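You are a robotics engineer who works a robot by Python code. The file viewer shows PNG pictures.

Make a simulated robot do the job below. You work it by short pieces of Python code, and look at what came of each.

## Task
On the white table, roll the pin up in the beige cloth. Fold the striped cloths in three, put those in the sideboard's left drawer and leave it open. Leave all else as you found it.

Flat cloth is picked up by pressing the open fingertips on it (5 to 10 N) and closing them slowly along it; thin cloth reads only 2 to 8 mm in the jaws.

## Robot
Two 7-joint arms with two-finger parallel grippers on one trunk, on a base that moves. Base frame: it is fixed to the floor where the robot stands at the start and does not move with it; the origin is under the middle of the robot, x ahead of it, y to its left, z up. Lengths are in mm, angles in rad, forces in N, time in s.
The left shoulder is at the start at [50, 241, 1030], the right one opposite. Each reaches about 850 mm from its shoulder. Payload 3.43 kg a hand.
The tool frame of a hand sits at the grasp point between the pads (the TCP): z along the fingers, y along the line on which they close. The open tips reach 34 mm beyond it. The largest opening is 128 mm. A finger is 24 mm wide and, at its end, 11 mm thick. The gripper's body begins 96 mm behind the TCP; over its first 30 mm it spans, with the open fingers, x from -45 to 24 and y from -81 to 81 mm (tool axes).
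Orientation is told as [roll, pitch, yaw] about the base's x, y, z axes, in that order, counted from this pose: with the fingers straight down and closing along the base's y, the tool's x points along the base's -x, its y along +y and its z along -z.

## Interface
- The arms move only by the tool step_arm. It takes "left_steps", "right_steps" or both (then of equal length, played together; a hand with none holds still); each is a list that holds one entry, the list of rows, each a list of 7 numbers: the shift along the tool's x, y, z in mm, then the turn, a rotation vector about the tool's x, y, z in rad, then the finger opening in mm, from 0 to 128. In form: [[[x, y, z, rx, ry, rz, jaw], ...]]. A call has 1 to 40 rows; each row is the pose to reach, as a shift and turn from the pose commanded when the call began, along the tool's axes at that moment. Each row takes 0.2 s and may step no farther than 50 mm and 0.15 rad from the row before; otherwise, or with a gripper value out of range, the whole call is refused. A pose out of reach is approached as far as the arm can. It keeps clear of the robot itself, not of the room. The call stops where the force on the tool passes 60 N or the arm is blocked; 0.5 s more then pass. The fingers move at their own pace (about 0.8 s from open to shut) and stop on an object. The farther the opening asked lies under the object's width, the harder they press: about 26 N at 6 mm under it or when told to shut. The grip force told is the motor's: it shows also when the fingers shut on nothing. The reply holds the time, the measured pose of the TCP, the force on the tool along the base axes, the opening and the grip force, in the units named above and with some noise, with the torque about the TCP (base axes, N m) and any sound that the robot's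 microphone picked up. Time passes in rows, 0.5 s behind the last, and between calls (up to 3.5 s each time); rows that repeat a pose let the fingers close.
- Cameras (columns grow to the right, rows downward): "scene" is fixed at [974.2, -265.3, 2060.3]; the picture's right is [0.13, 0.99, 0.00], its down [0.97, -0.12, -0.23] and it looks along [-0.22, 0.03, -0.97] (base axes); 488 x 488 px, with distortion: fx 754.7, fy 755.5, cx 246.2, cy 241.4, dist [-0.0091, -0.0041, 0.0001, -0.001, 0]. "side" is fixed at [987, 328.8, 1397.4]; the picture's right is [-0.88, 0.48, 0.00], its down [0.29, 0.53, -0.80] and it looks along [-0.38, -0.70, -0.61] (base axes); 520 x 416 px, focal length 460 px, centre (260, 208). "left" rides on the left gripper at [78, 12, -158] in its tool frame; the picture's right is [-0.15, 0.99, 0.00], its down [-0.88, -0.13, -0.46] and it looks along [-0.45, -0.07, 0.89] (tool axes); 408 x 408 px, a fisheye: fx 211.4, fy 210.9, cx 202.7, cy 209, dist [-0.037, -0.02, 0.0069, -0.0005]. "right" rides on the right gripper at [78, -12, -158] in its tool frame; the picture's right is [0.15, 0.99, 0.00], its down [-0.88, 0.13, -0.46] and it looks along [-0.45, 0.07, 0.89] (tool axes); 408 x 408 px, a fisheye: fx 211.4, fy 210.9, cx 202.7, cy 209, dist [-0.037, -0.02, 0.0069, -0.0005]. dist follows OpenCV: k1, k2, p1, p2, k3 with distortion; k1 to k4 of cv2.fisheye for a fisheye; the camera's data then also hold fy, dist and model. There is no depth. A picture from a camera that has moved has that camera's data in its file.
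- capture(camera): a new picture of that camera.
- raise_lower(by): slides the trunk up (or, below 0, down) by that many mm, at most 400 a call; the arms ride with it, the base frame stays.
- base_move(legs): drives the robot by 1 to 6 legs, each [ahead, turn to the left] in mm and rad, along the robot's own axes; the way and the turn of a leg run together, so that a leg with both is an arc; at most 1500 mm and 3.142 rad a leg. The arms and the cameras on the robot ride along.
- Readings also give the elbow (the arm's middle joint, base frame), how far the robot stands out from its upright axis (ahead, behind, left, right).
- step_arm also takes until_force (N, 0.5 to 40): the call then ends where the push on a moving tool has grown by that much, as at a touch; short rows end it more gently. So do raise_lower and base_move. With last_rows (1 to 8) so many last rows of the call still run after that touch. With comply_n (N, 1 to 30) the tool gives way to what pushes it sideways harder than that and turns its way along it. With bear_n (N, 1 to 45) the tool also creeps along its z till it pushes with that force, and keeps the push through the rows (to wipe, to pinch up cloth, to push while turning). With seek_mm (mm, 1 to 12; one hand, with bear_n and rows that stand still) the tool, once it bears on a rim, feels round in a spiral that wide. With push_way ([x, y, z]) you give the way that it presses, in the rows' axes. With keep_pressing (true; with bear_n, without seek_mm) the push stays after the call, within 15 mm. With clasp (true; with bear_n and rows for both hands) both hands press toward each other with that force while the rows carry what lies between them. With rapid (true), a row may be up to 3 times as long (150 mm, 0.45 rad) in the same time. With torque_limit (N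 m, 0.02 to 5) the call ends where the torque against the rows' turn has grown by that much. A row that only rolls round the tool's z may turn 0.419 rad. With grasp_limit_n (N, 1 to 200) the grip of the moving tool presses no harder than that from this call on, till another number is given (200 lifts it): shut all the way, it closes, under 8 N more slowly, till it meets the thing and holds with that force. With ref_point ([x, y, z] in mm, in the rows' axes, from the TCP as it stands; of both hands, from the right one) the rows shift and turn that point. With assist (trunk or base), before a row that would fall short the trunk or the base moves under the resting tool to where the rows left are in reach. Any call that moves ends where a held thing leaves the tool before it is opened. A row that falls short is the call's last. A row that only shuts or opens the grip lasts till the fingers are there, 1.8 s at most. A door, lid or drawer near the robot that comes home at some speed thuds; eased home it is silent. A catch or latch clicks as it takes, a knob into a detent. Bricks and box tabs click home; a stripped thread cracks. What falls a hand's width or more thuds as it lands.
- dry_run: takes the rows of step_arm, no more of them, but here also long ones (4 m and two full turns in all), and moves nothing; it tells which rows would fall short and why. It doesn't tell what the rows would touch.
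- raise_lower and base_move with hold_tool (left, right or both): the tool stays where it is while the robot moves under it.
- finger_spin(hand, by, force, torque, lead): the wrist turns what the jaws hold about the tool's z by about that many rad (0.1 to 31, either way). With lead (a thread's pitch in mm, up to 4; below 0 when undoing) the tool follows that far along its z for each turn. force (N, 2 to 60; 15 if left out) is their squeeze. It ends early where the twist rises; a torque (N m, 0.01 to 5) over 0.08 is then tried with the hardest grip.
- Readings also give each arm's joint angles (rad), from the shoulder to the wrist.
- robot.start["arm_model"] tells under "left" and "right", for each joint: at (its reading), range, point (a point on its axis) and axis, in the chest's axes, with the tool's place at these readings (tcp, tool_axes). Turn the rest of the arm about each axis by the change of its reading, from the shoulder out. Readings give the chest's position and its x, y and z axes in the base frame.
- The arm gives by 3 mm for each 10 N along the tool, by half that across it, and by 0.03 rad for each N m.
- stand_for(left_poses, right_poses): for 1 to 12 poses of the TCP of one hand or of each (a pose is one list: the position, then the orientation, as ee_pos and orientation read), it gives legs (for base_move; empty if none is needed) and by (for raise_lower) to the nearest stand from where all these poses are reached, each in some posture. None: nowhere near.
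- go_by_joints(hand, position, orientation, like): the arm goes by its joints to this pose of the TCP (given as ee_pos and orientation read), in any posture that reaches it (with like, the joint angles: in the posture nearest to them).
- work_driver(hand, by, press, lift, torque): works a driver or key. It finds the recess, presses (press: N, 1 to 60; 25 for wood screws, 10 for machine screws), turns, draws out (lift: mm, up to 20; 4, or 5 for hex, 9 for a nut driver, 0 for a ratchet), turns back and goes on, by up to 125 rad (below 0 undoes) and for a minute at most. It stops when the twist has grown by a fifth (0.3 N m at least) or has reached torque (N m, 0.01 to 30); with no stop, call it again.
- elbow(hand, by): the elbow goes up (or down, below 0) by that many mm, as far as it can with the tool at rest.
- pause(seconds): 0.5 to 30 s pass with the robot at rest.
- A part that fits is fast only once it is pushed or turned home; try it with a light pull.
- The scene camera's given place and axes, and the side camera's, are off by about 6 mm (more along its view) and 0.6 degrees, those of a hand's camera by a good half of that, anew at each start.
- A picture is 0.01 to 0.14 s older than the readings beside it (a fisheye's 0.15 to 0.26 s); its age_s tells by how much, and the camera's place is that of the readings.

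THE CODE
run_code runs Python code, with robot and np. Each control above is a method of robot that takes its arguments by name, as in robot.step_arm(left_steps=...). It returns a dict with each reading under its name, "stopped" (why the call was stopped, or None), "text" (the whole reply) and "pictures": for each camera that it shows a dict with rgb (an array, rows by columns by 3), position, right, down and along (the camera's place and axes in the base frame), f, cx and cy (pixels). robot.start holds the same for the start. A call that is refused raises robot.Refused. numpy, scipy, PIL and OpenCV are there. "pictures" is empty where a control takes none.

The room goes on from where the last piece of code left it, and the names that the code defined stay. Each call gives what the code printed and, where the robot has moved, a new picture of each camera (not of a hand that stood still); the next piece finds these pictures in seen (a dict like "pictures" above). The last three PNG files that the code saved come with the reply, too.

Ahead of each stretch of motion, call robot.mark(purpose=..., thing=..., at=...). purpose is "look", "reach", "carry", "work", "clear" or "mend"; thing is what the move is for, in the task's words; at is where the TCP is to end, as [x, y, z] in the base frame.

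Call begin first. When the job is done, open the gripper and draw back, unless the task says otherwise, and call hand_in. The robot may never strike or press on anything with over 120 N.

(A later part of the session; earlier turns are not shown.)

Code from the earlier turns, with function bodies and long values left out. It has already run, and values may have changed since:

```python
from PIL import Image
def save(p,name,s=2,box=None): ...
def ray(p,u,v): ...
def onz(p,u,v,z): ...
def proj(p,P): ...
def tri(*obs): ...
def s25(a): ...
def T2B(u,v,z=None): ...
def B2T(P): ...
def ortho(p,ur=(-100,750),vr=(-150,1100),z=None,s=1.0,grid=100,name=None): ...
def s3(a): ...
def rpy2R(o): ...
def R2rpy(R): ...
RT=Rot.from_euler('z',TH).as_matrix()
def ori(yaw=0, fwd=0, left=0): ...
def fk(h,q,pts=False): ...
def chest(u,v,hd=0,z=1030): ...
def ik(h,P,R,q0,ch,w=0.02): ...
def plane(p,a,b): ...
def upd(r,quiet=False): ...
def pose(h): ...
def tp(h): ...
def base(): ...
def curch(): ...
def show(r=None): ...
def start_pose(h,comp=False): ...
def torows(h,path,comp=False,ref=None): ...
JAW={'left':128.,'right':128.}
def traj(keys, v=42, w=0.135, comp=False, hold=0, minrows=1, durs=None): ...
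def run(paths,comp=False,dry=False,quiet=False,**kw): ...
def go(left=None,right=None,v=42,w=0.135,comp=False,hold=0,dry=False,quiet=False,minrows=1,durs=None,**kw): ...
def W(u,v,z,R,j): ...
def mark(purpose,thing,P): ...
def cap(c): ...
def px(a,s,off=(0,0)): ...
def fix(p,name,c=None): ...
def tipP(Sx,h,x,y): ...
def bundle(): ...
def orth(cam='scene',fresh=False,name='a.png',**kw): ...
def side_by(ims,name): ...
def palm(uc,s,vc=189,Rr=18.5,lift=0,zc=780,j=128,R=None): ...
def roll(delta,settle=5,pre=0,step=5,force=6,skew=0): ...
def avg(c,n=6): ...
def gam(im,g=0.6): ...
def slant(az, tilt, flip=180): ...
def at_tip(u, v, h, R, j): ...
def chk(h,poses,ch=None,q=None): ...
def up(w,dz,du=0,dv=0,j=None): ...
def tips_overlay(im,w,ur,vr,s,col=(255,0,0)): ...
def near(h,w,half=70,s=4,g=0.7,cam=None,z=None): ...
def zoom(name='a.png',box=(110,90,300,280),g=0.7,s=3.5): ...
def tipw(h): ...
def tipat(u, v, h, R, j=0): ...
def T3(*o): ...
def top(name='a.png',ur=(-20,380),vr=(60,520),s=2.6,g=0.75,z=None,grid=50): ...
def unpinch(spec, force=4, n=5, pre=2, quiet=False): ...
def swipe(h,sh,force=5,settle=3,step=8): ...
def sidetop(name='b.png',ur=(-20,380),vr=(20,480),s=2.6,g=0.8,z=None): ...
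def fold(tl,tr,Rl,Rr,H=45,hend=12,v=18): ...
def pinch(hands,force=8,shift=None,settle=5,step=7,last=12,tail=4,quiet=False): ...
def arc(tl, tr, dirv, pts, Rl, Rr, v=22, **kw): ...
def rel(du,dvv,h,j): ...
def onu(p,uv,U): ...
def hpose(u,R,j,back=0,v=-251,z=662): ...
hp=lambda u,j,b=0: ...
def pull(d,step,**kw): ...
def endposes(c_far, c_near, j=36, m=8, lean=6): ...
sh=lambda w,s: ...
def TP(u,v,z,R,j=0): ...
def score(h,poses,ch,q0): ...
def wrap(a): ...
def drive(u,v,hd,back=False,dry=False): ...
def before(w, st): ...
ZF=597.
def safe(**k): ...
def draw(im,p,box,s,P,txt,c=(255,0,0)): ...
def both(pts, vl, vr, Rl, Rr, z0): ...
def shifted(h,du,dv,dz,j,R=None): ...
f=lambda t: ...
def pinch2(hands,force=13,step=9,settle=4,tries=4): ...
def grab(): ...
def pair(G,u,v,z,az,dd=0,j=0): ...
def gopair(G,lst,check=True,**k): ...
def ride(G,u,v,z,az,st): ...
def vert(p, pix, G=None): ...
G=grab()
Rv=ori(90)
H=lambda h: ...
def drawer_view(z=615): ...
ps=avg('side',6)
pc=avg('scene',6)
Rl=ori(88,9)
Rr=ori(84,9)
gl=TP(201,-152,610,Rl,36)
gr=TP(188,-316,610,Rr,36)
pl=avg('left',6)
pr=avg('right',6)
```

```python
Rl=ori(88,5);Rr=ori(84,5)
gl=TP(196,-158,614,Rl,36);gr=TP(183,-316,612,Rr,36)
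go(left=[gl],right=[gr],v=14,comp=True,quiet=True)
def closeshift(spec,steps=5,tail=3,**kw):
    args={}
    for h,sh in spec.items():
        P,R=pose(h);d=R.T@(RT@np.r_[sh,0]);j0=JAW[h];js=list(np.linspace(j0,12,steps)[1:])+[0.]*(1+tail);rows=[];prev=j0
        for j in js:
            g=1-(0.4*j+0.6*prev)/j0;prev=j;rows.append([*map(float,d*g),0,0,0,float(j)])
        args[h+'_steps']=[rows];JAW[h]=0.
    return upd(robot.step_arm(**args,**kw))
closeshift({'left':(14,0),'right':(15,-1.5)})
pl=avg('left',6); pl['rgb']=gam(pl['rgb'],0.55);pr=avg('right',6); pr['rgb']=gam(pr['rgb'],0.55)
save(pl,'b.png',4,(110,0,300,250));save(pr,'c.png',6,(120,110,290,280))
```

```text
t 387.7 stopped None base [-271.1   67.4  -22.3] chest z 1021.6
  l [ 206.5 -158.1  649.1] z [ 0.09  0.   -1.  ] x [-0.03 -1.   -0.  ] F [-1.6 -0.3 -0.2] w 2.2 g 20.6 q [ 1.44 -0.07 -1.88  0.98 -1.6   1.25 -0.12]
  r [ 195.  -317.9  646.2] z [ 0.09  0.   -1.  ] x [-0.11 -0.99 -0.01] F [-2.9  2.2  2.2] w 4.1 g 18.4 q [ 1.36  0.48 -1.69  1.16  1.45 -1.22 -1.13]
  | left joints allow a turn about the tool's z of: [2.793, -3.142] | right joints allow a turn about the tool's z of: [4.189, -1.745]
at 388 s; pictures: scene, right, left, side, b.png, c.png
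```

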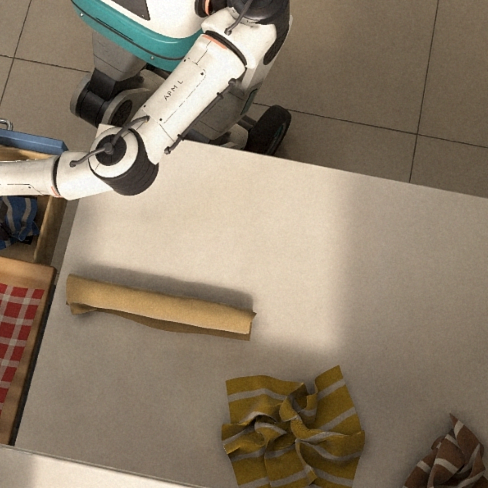

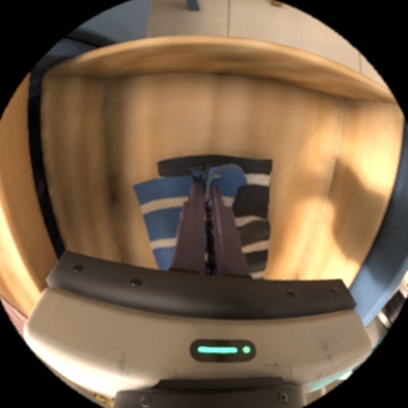

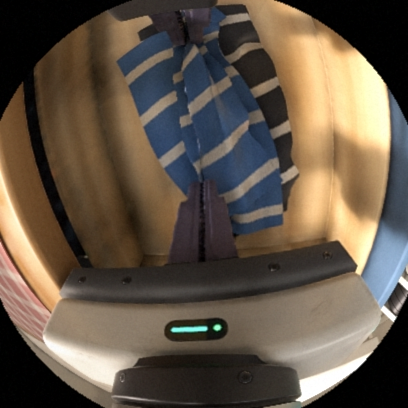

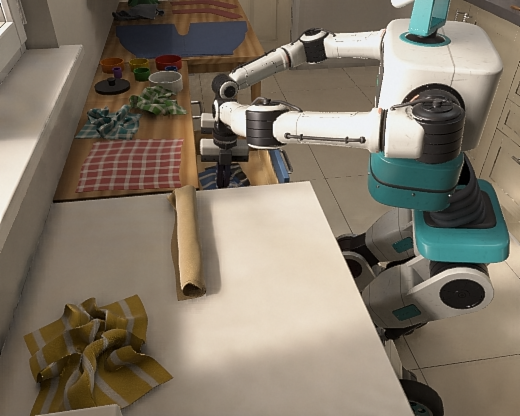

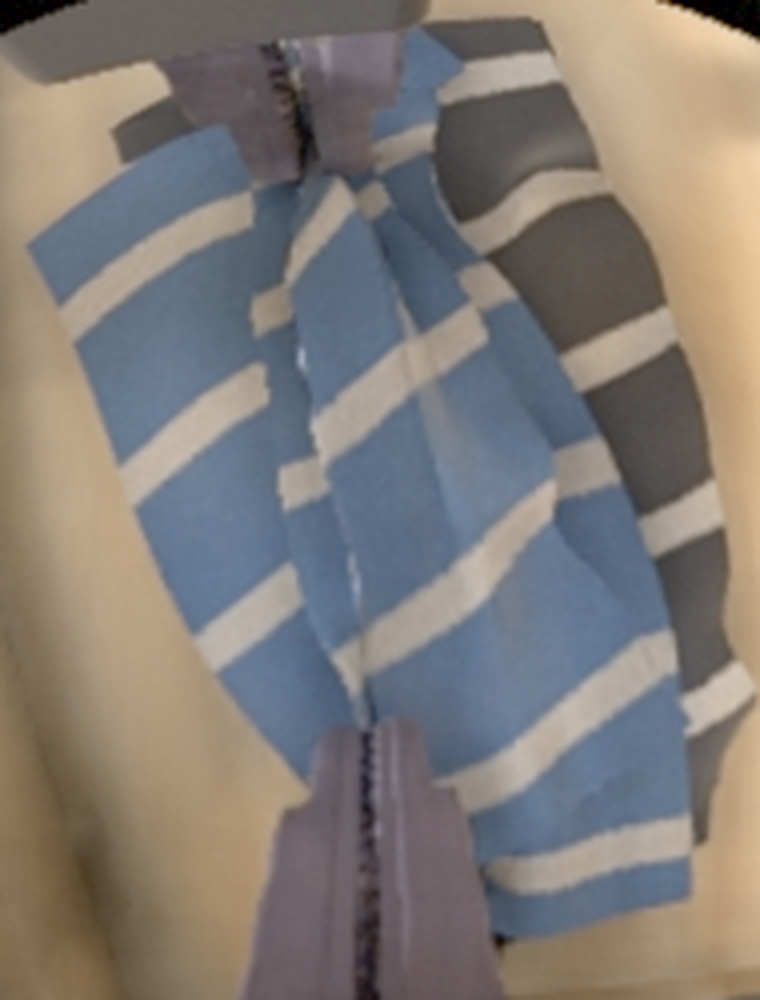

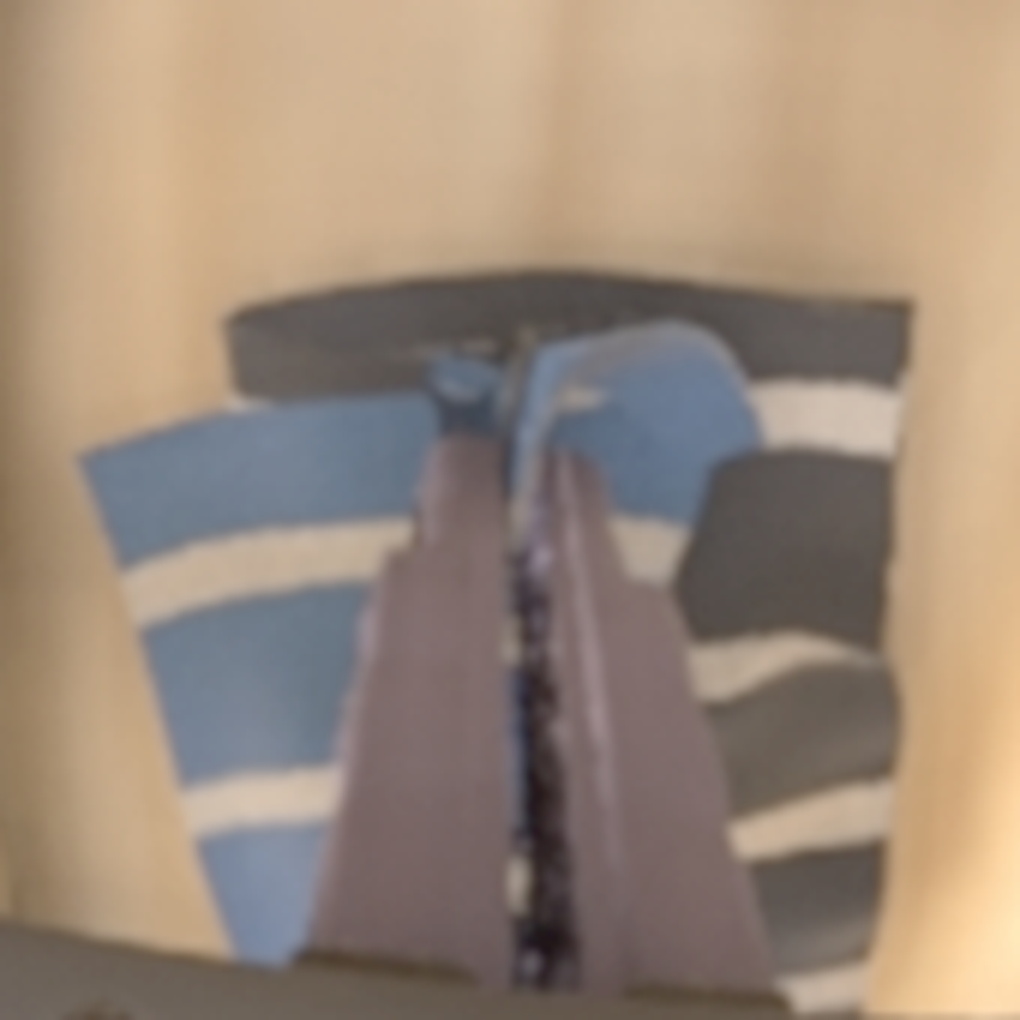

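```python
L=[TP(200,-157,ZF+80,ori(89,3)),TP(200,-156,ZF+250,Rv)];R_=[TP(194,-320,ZF+80,ori(86,3)),TP(198,-325,ZF+250,Rv)]
mark('mend','blue striped cloth',R_[-1][0])
if safe(left=L,right=R_):
    go(left=L,right=R_,v=24)
    zoom('b.png',box=(90,0,320,280),g=0.6,s=2.8)
    ps=avg('side',4);pc=avg('scene',4);pc['rgb']=gam(pc['rgb'],0.6)
    side_by([np.array(Image.fromarray(ps['rgb']).crop((190,80,280,200)).resize((720,960),Image.LANCZOS)),np.array(Image.fromarray(pc['rgb']).crop((0,150,70,270)).resize((560,960),Image.LANCZOS))],'c.png')
```

```text
t 390.4 stopped None base [-271.1   67.4  -22.3] chest z 1023.4
  l [ 200.1 -156.   880.6] z [ 0.01 -0.   -1.  ] x [ 0. -1.  0.] F [ 0.3 -0.9 -0.9] w 2.2 g 21.2 q [ 1.8  -0.02 -1.64  1.01 -1.34  1.63 -0.15]
  r [ 198.2 -324.9  880.4] z [-0. -0. -1.] x [-0. -1.  0.] F [-1.4  1.9 -1.8] w 4.1 g 18.3 q [ 1.74  0.43 -1.58  1.07  1.68 -1.71 -1.31]
  | left joints allow a turn about the tool's z of: [2.793, -3.142] | right joints allow a turn about the tool's z of: [4.363, -1.571]
at 392 s; pictures: scene, right, left, side, b.png, c.png
```

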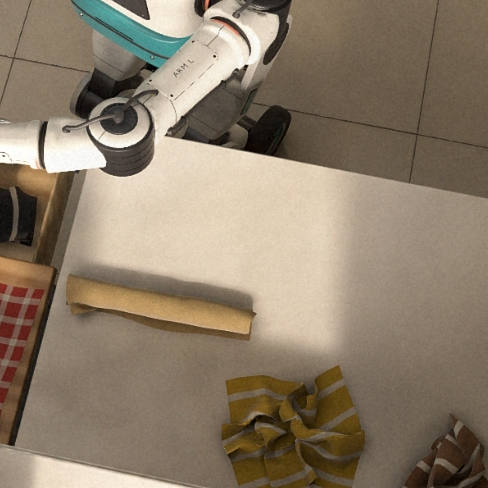

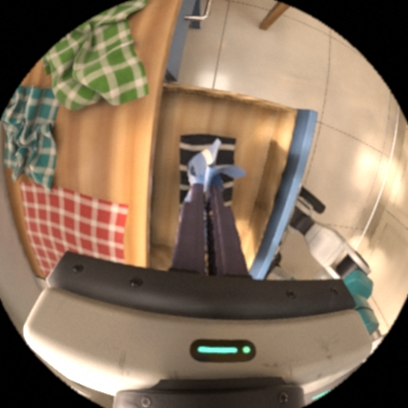

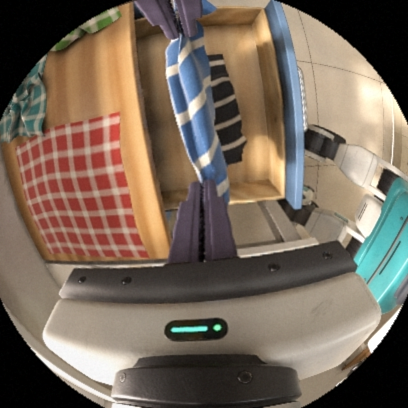

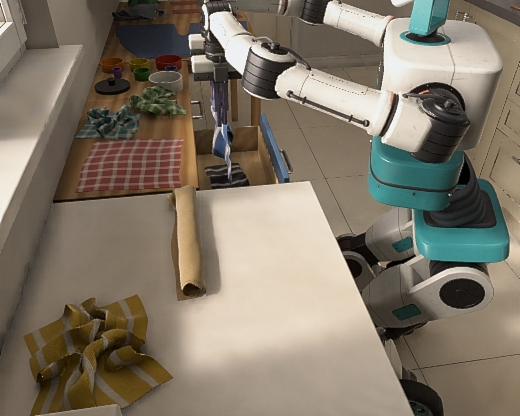

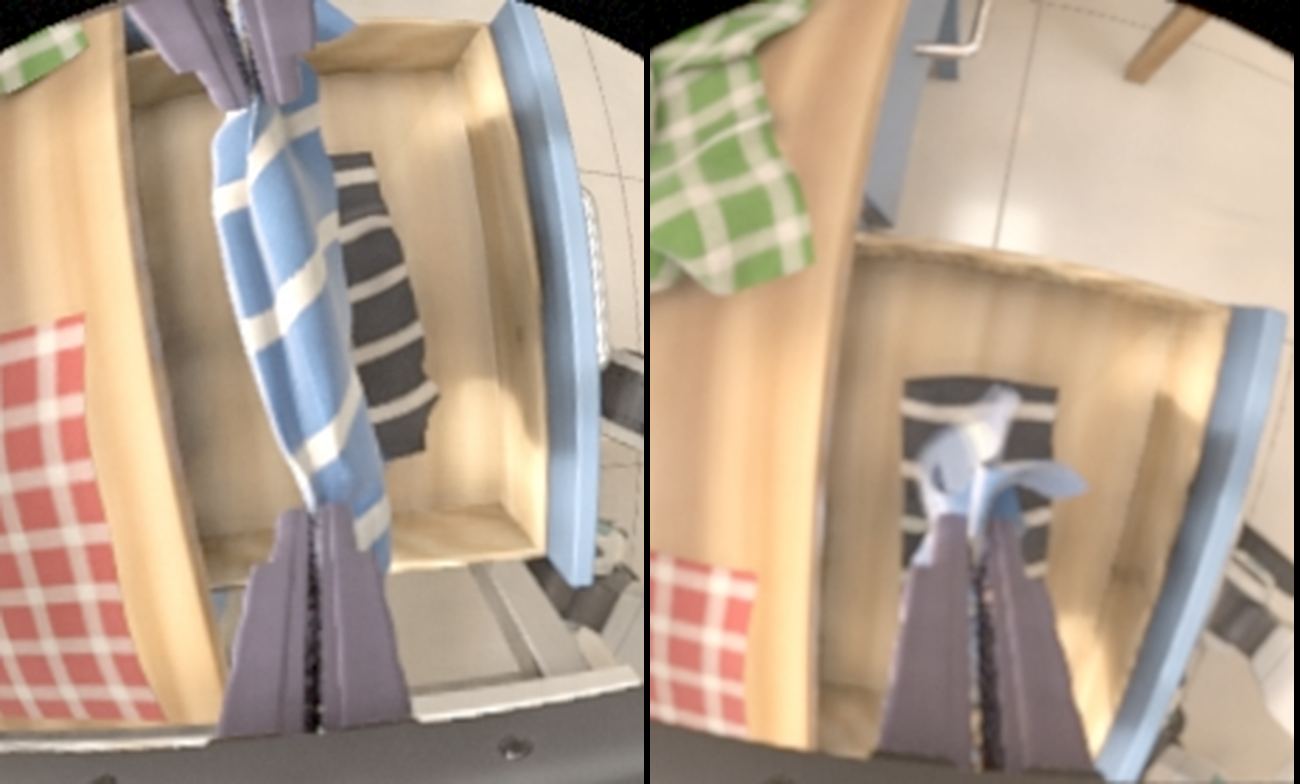

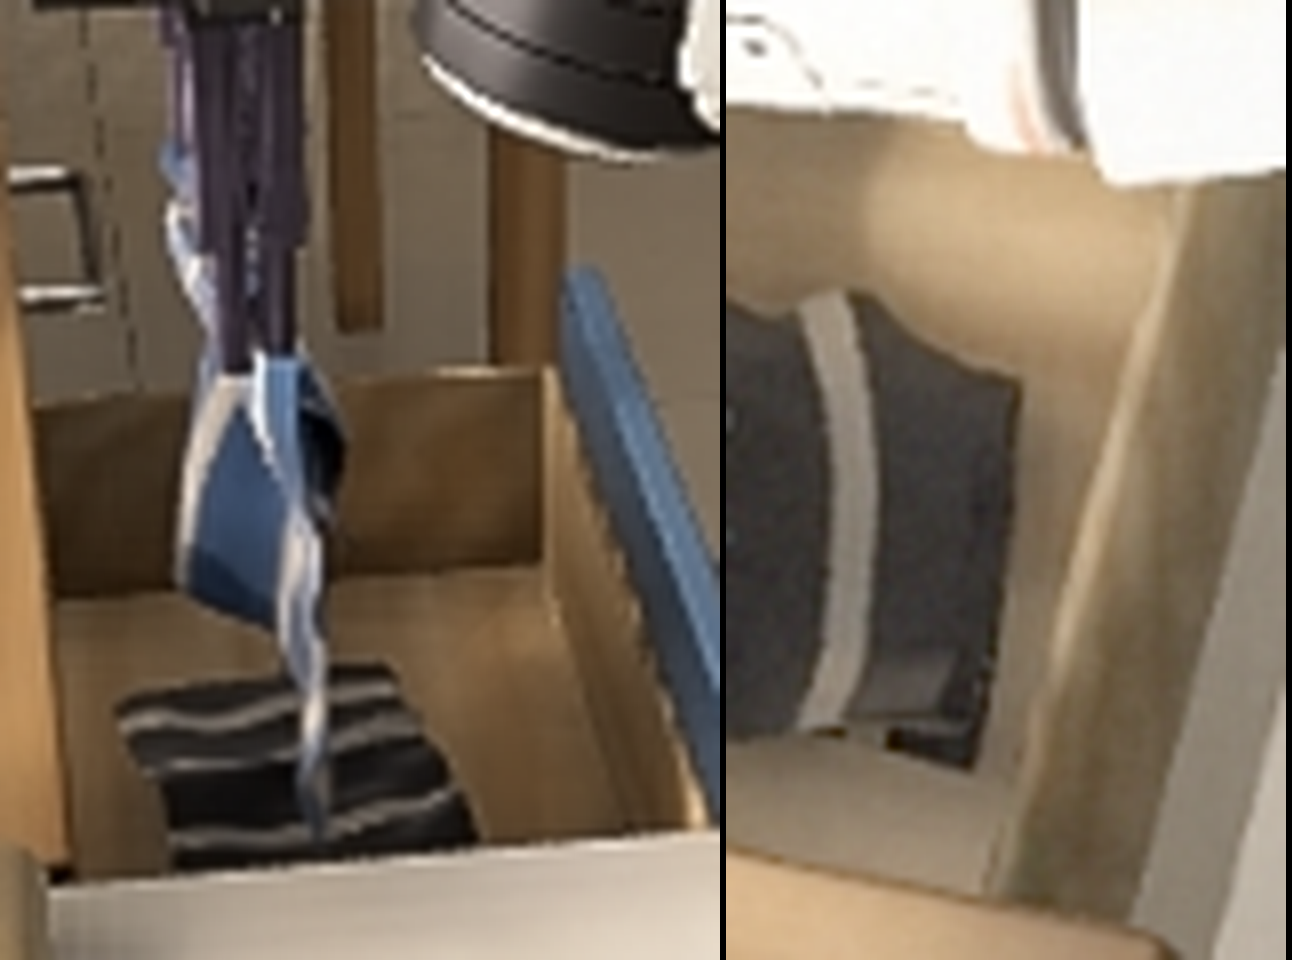

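```python
ps=avg('side',4);pr=avg('right',4);pl=avg('left',4)
bs=(195,105,265,195);br=(170,120,260,210)
A=np.array(Image.fromarray(gam(ps['rgb'],0.7)).crop(bs).resize((700,900),Image.LANCZOS));B=np.array(Image.fromarray(pr['rgb']).crop(br).resize((900,900),Image.LANCZOS))
for z in range(620,851,20): draw(A,ps,bs,10,T2B(150,-150,z),str(z));draw(A,ps,bs,10,T2B(250,-370,z),str(z),(0,255,0))
for z in range(620,851,40): draw(B,pr,br,10,T2B(200,-370,z),str(z))
side_by([A,B],'a.png')
```

```text
at 392 s; pictures: a.png
```

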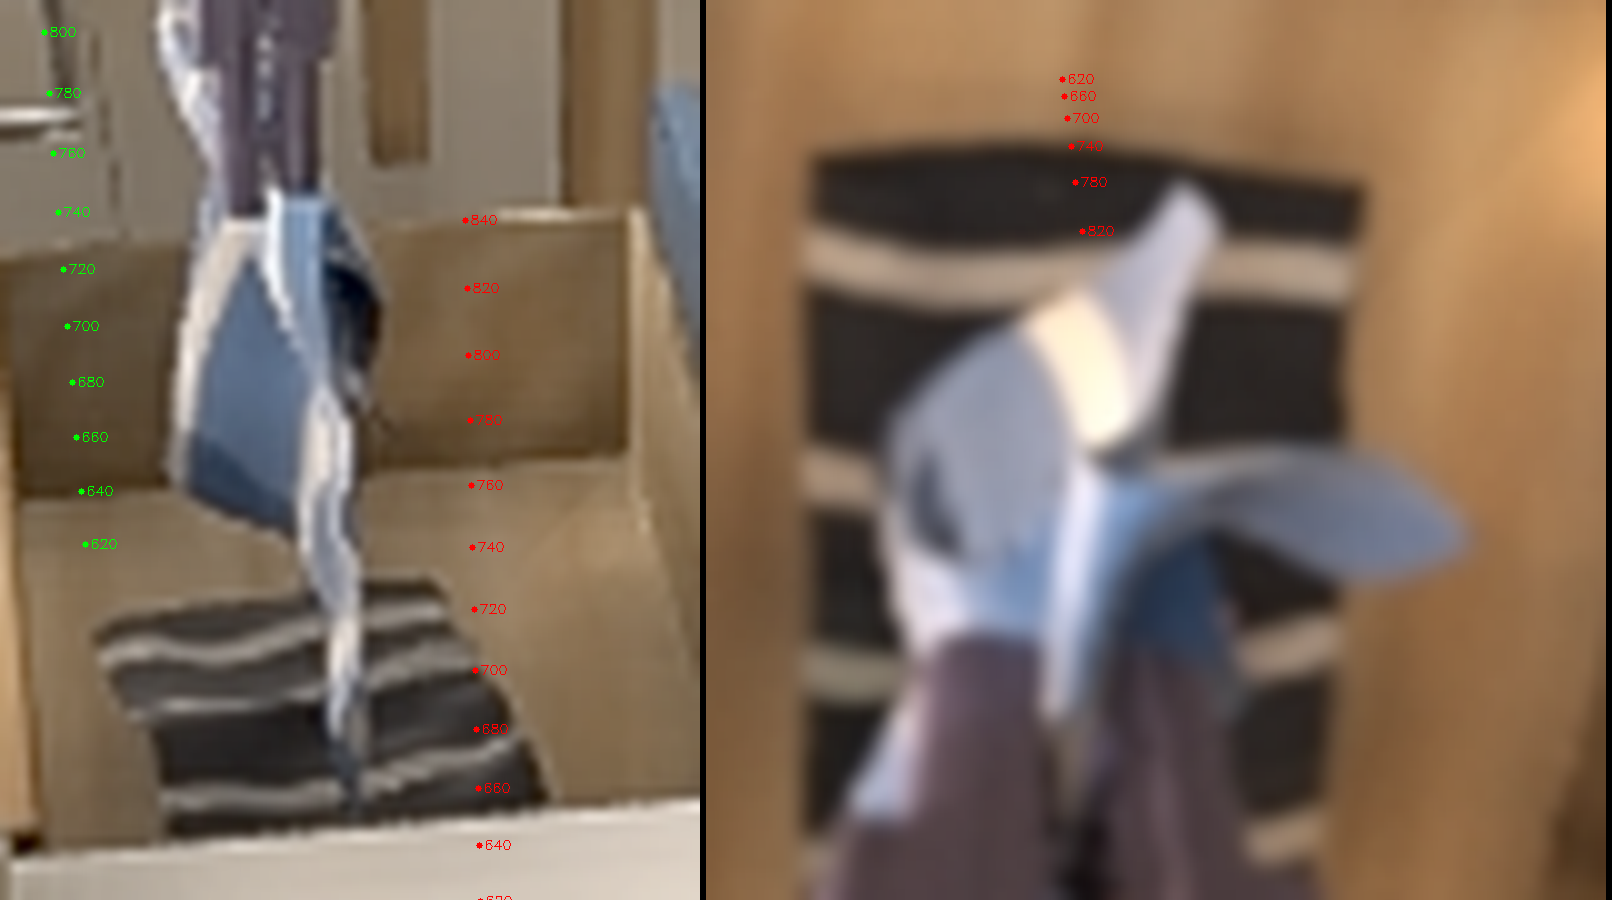

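```python
z0=607
pts=[(228,222,14),(238,196,20),(192,166,20),(150,125,20),(117,84,20)]
L=[TP(u,-143,z0+h+d,Rv) for u,h,d in pts];R_=[TP(u,-313,z0+h-d,Rv) for u,h,d in pts]
mark('mend','blue striped cloth',R_[-1][0])
if safe(left=L,right=R_,v=20):
    go(left=L,right=R_,v=20)
    drawer_view(z=608)
```

```text
t 395.5 stopped None base [-271.1   67.3  -22.3] chest z 1023.3
  l [ 116.2 -142.3  744.3] z [-0.  0. -1.] x [ 0. -1. -0.] F [ 0.8 -1.8  0.8] w 2.2 g 20.3 q [ 1.62  0.04 -1.78  1.41 -1.48  1.38  0.18]
  r [ 117.2 -312.3  704.6] z [ 0.01  0.   -1.  ] x [-0. -1. -0.] F [0.6 2.2 2.5] w 4.1 g 17.7 q [ 1.48  0.69 -1.69  1.56  1.5  -1.38 -1.08]
  | left joints allow a turn about the tool's z of: [3.142, -2.793] | right joints allow a turn about the tool's z of: [4.014, -1.92]
at 396 s; pictures: scene, right, left, side, a.png, b.png
```

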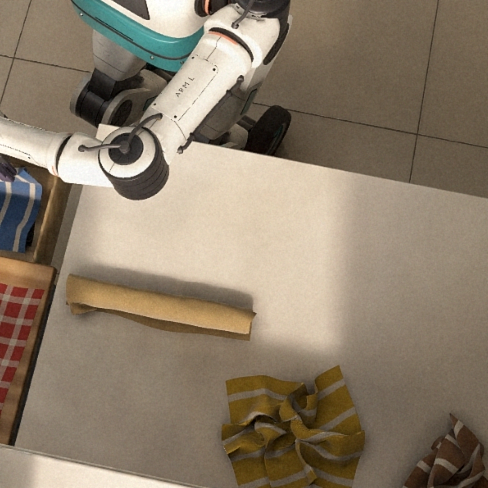

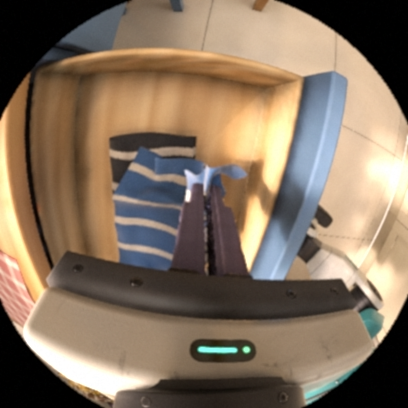

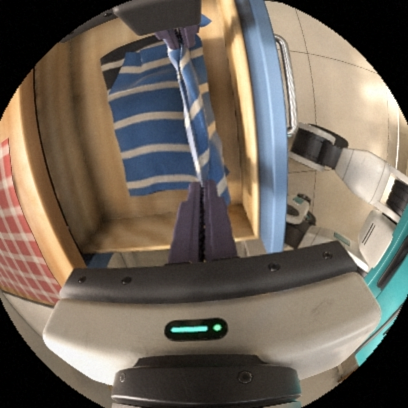

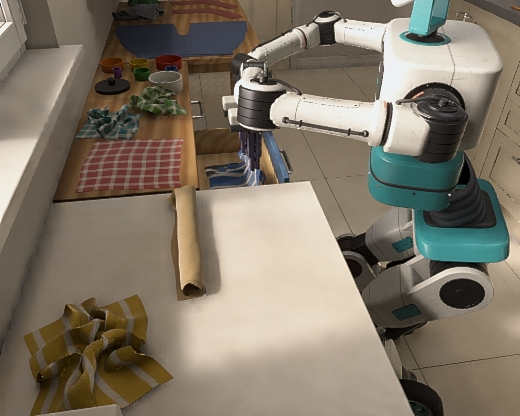

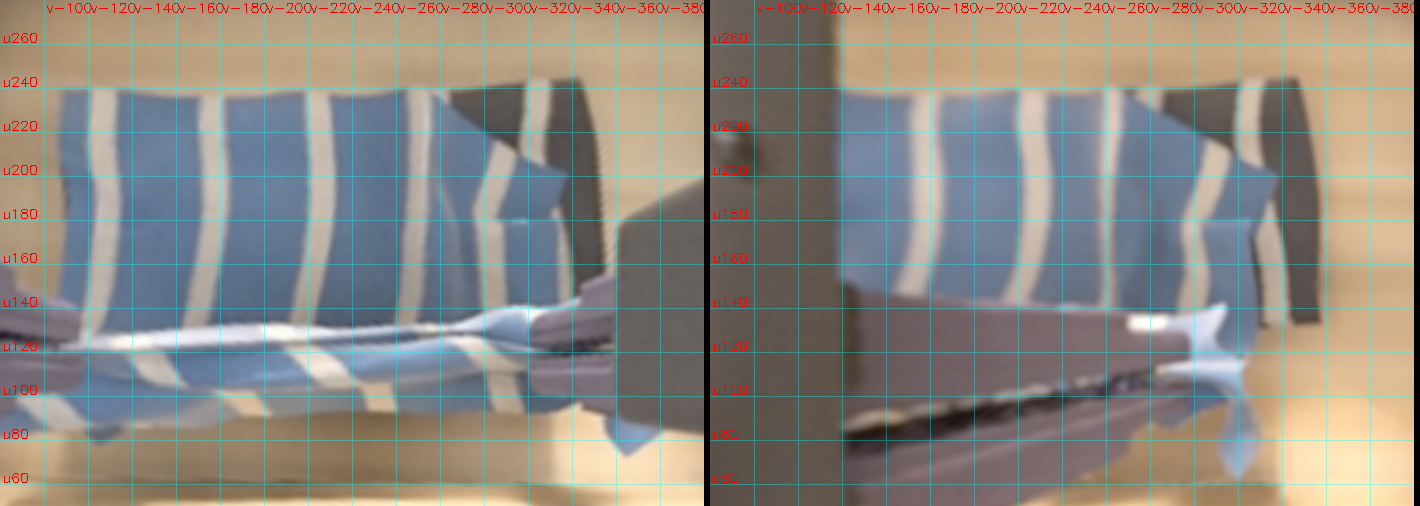

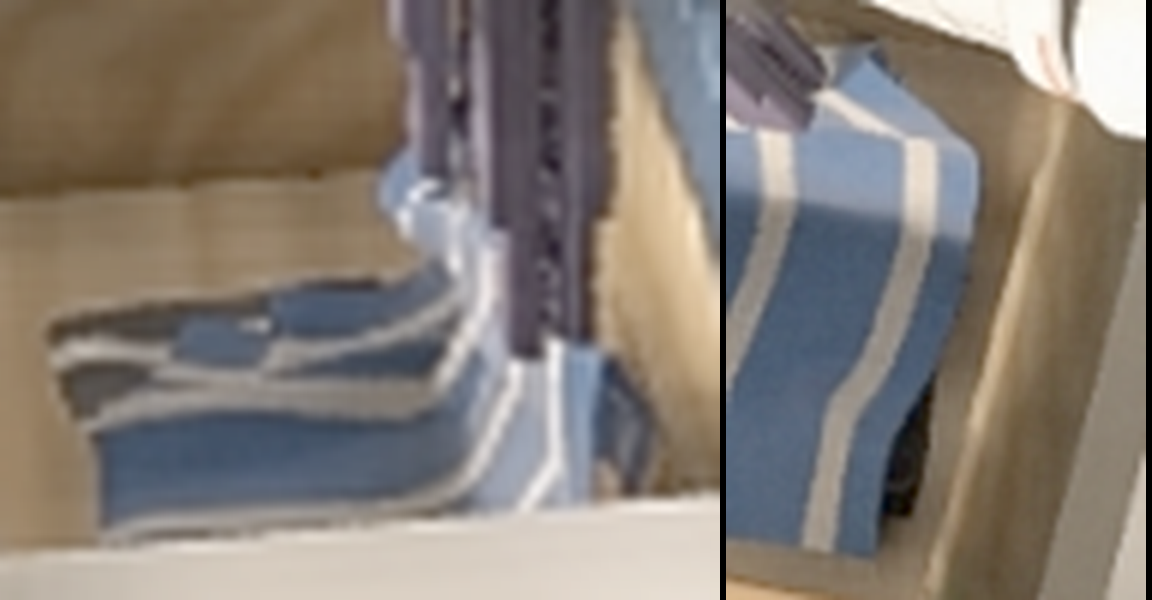

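```python
pts=[(160,135,20,-6),(205,185,20,-16),(232,212,20,-24)]
L=[TP(u,-143+s_,z0+h+d,Rv) for u,h,d,s_ in pts];R_=[TP(u,-314+s_,z0+h-d,Rv) for u,h,d,s_ in pts]
if safe(left=L,right=R_,v=22):
    go(left=L,right=R_,v=22)
    zoom('b.png',box=(90,0,320,280),g=0.6,s=2.8)
    ps=avg('side',4);pc=avg('scene',4);pc['rgb']=gam(pc['rgb'],0.6)
    side_by([np.array(Image.fromarray(ps['rgb']).crop((180,80,270,200)).resize((720,960),Image.LANCZOS)),np.array(Image.fromarray(pc['rgb']).crop((0,150,70,270)).resize((560,960),Image.LANCZOS))],'c.png')
```

```text
t 398.2 stopped None base [-271.1   67.4  -22.3] chest z 1023.2
  l [ 232.7 -167.5  874.1] z [-0.  0. -1.] x [-0.01 -1.   -0.  ] F [-0.3 -1.6 -1.4] w 2.2 g 20.4 q [ 1.78 -0.12 -1.66  0.74 -1.35  1.65 -0.32]
  r [ 232.5 -337.   833.2] z [-0. -0. -1.] x [ 0.01 -1.    0.  ] F [-0.1  2.3 -1.1] w 4.1 g 17.4 q [ 1.67  0.3  -1.62  0.82  1.66 -1.62 -1.46]
  | left joints allow a turn about the tool's z of: [2.618, -3.316] | right joints allow a turn about the tool's z of: [4.363, -1.396]
at 400 s; pictures: scene, right, left, side, b.png, c.png
```

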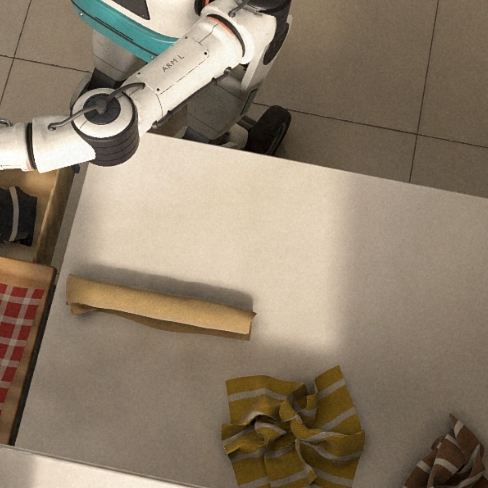

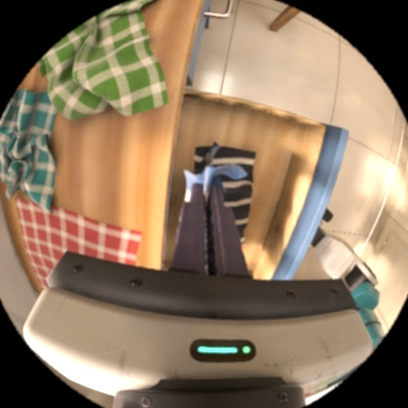

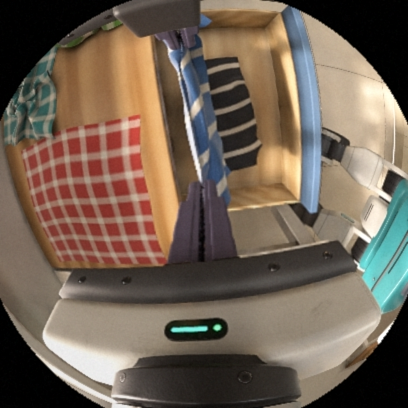

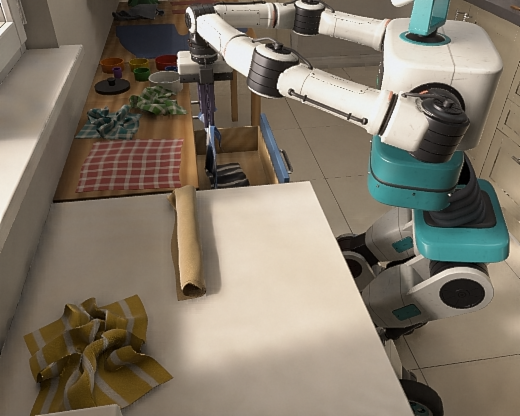

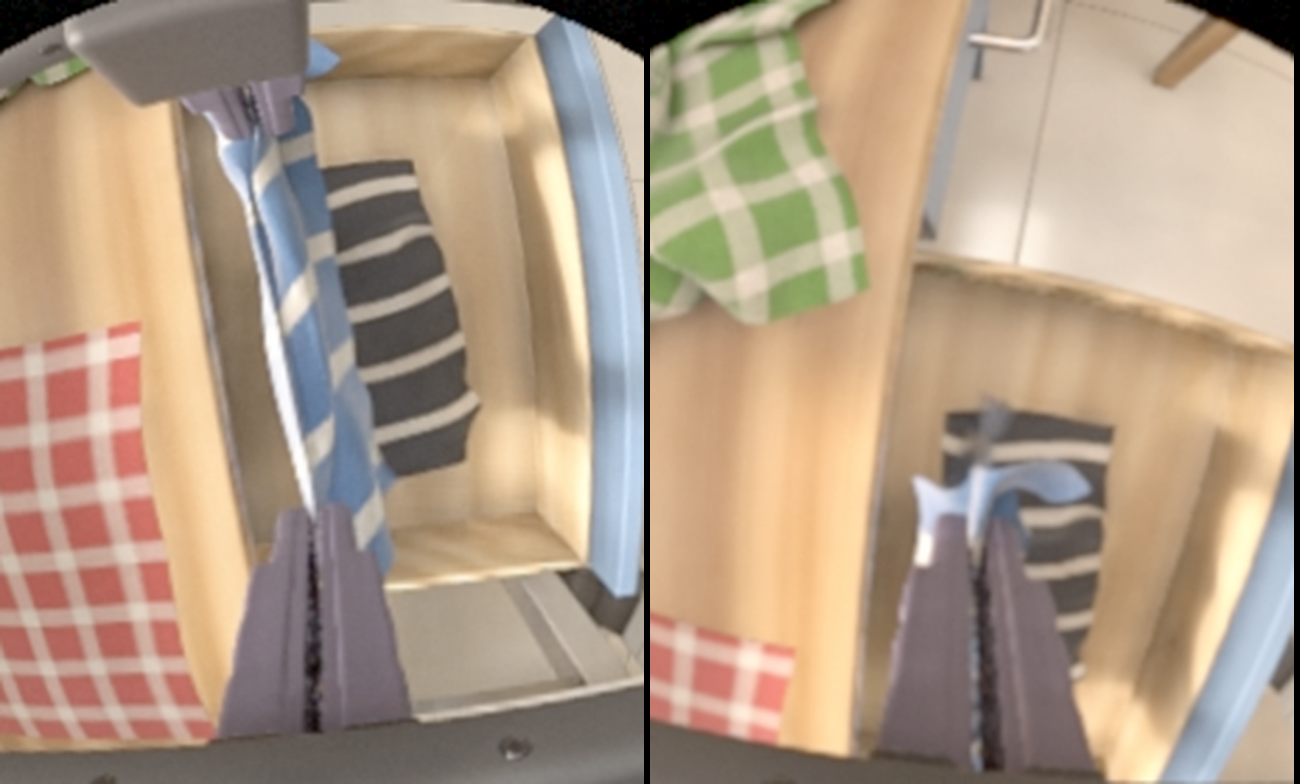

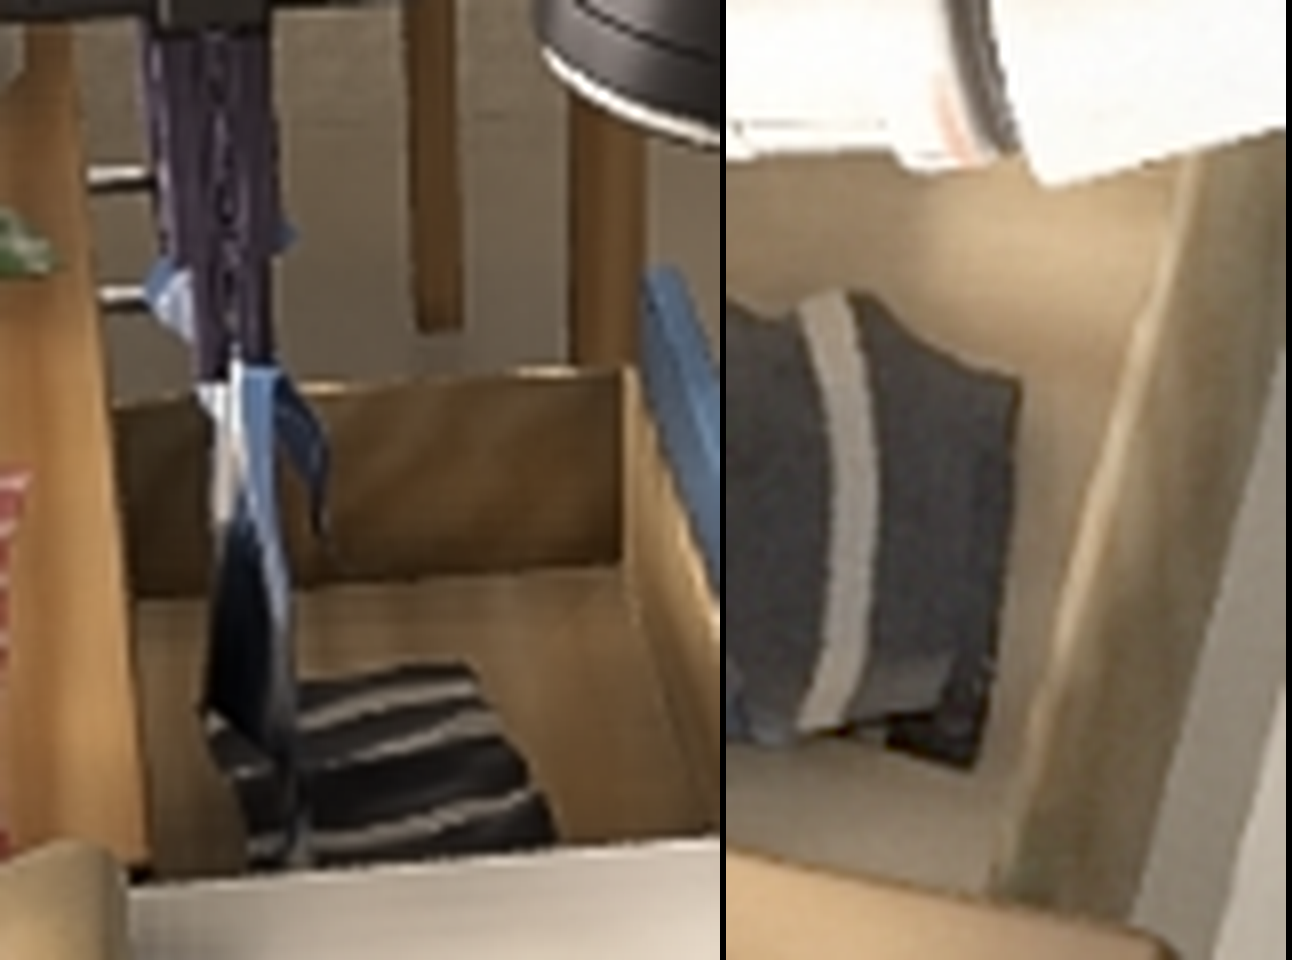

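```python
pts=[(212,195,20,-21),(180,165,20,-17),(146,128,20,-13),(118,92,20,-10)]
L=[TP(u,-143+s_,z0+h+d,Rv) for u,h,d,s_ in pts];R_=[TP(u,-314+s_,z0+h-d,Rv) for u,h,d,s_ in pts]
if safe(left=L,right=R_,v=16):
    go(left=L,right=R_,v=16)
    drawer_view(z=608)
```

```text
t 403.7 stopped None base [-271.1   67.4  -22.3] chest z 1023.2
  l [ 117.7 -153.5  752.3] z [ 0. -0. -1.] x [ 0. -1.  0.] F [ 1.3 -0.8  1.2] w 2.2 g 20.7 q [ 1.63  0.01 -1.76  1.37 -1.48  1.39  0.17]
  r [ 118.5 -323.8  713.3] z [ 0.  0. -1.] x [-0. -1.  0.] F [-0.3  2.8  0.9] w 4.1 g 18.2 q [ 1.48  0.7  -1.67  1.53  1.5  -1.41 -1.12]
  | left joints allow a turn about the tool's z of: [3.142, -2.793] | right joints allow a turn about the tool's z of: [4.014, -1.745]
at 404 s; pictures: scene, right, left, side, a.png, b.png
```

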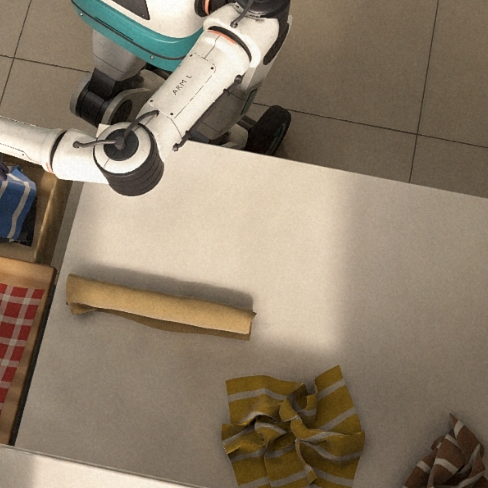

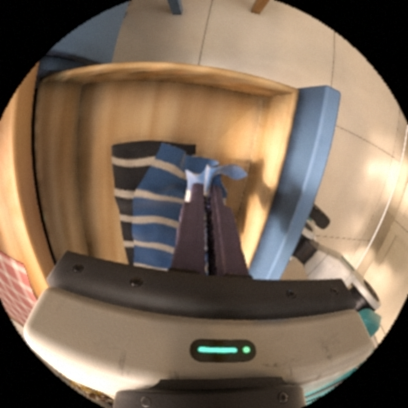

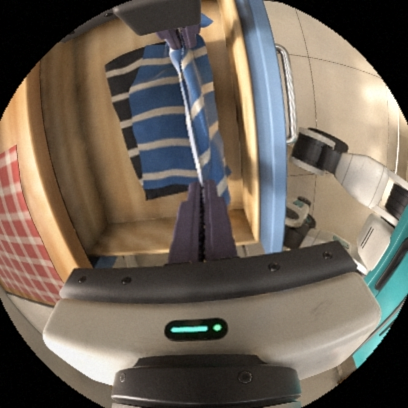

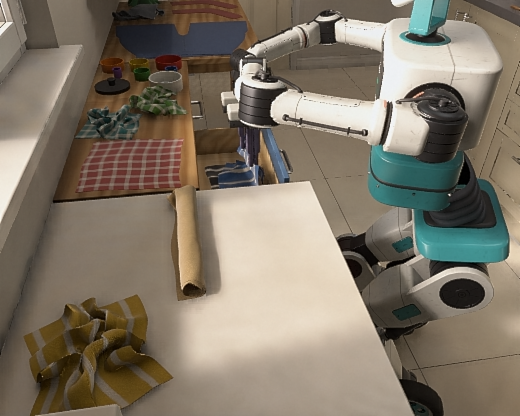

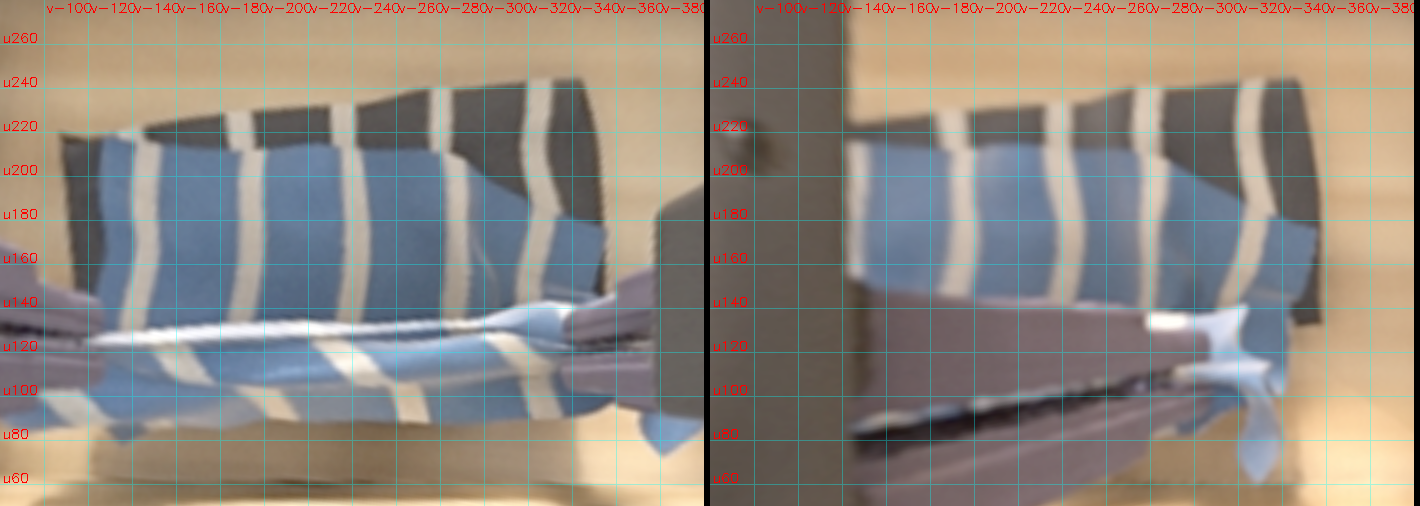

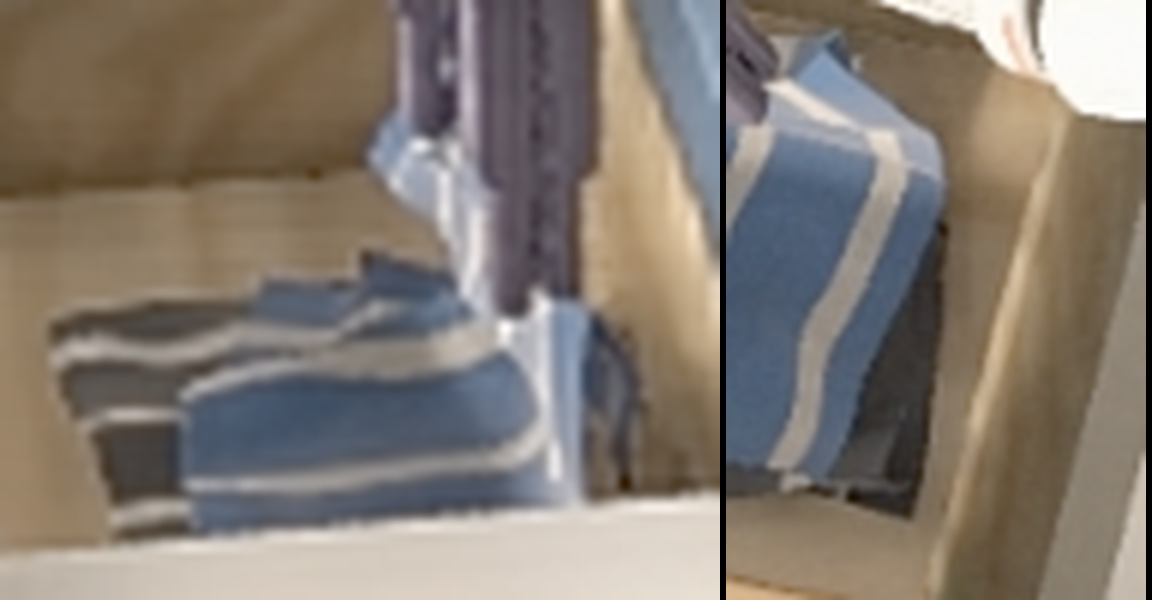

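```python
pL=[(136,105,1),(165,89,3),(184,69,5),(197,47,7),(205,25,8),(207,12,8)];pR=[(129,65),(146,55),(157,43),(164,30),(168,19),(169,11)]
L=[TP(u,-153,z0+h,ori(90,f)) for u,h,f in pL];R_=[TP(u,-324,z0+h,Rv) for u,h in pR]
if safe(left=L,right=R_,v=18):
    go(left=L,right=R_,v=18)
    drawer_view(z=614)
```

```text
t 406.3 stopped None base [-271.1   67.3  -22.4] chest z 1022.5
  l [ 202.4 -153.8  653.3] z [ 0.14 -0.   -0.99] x [-0. -1.  0.] F [ 0.2 -3.5  2.6] w 2.2 g 21.1 q [ 1.47 -0.04 -1.9   1.09 -1.66  1.23  0.  ]
  r [ 169.5 -324.4  654.5] z [ 0.  0. -1.] x [-0. -1. -0.] F [-0.6  2.9  4.9] w 4.1 g 18.1 q [ 1.38  0.51 -1.69  1.2   1.49 -1.31 -1.24]
  | left joints allow a turn about the tool's z of: [2.967, -2.967] | right joints allow a turn about the tool's z of: [4.189, -1.745]
at 406 s; pictures: scene, right, left, side, a.png, b.png
```

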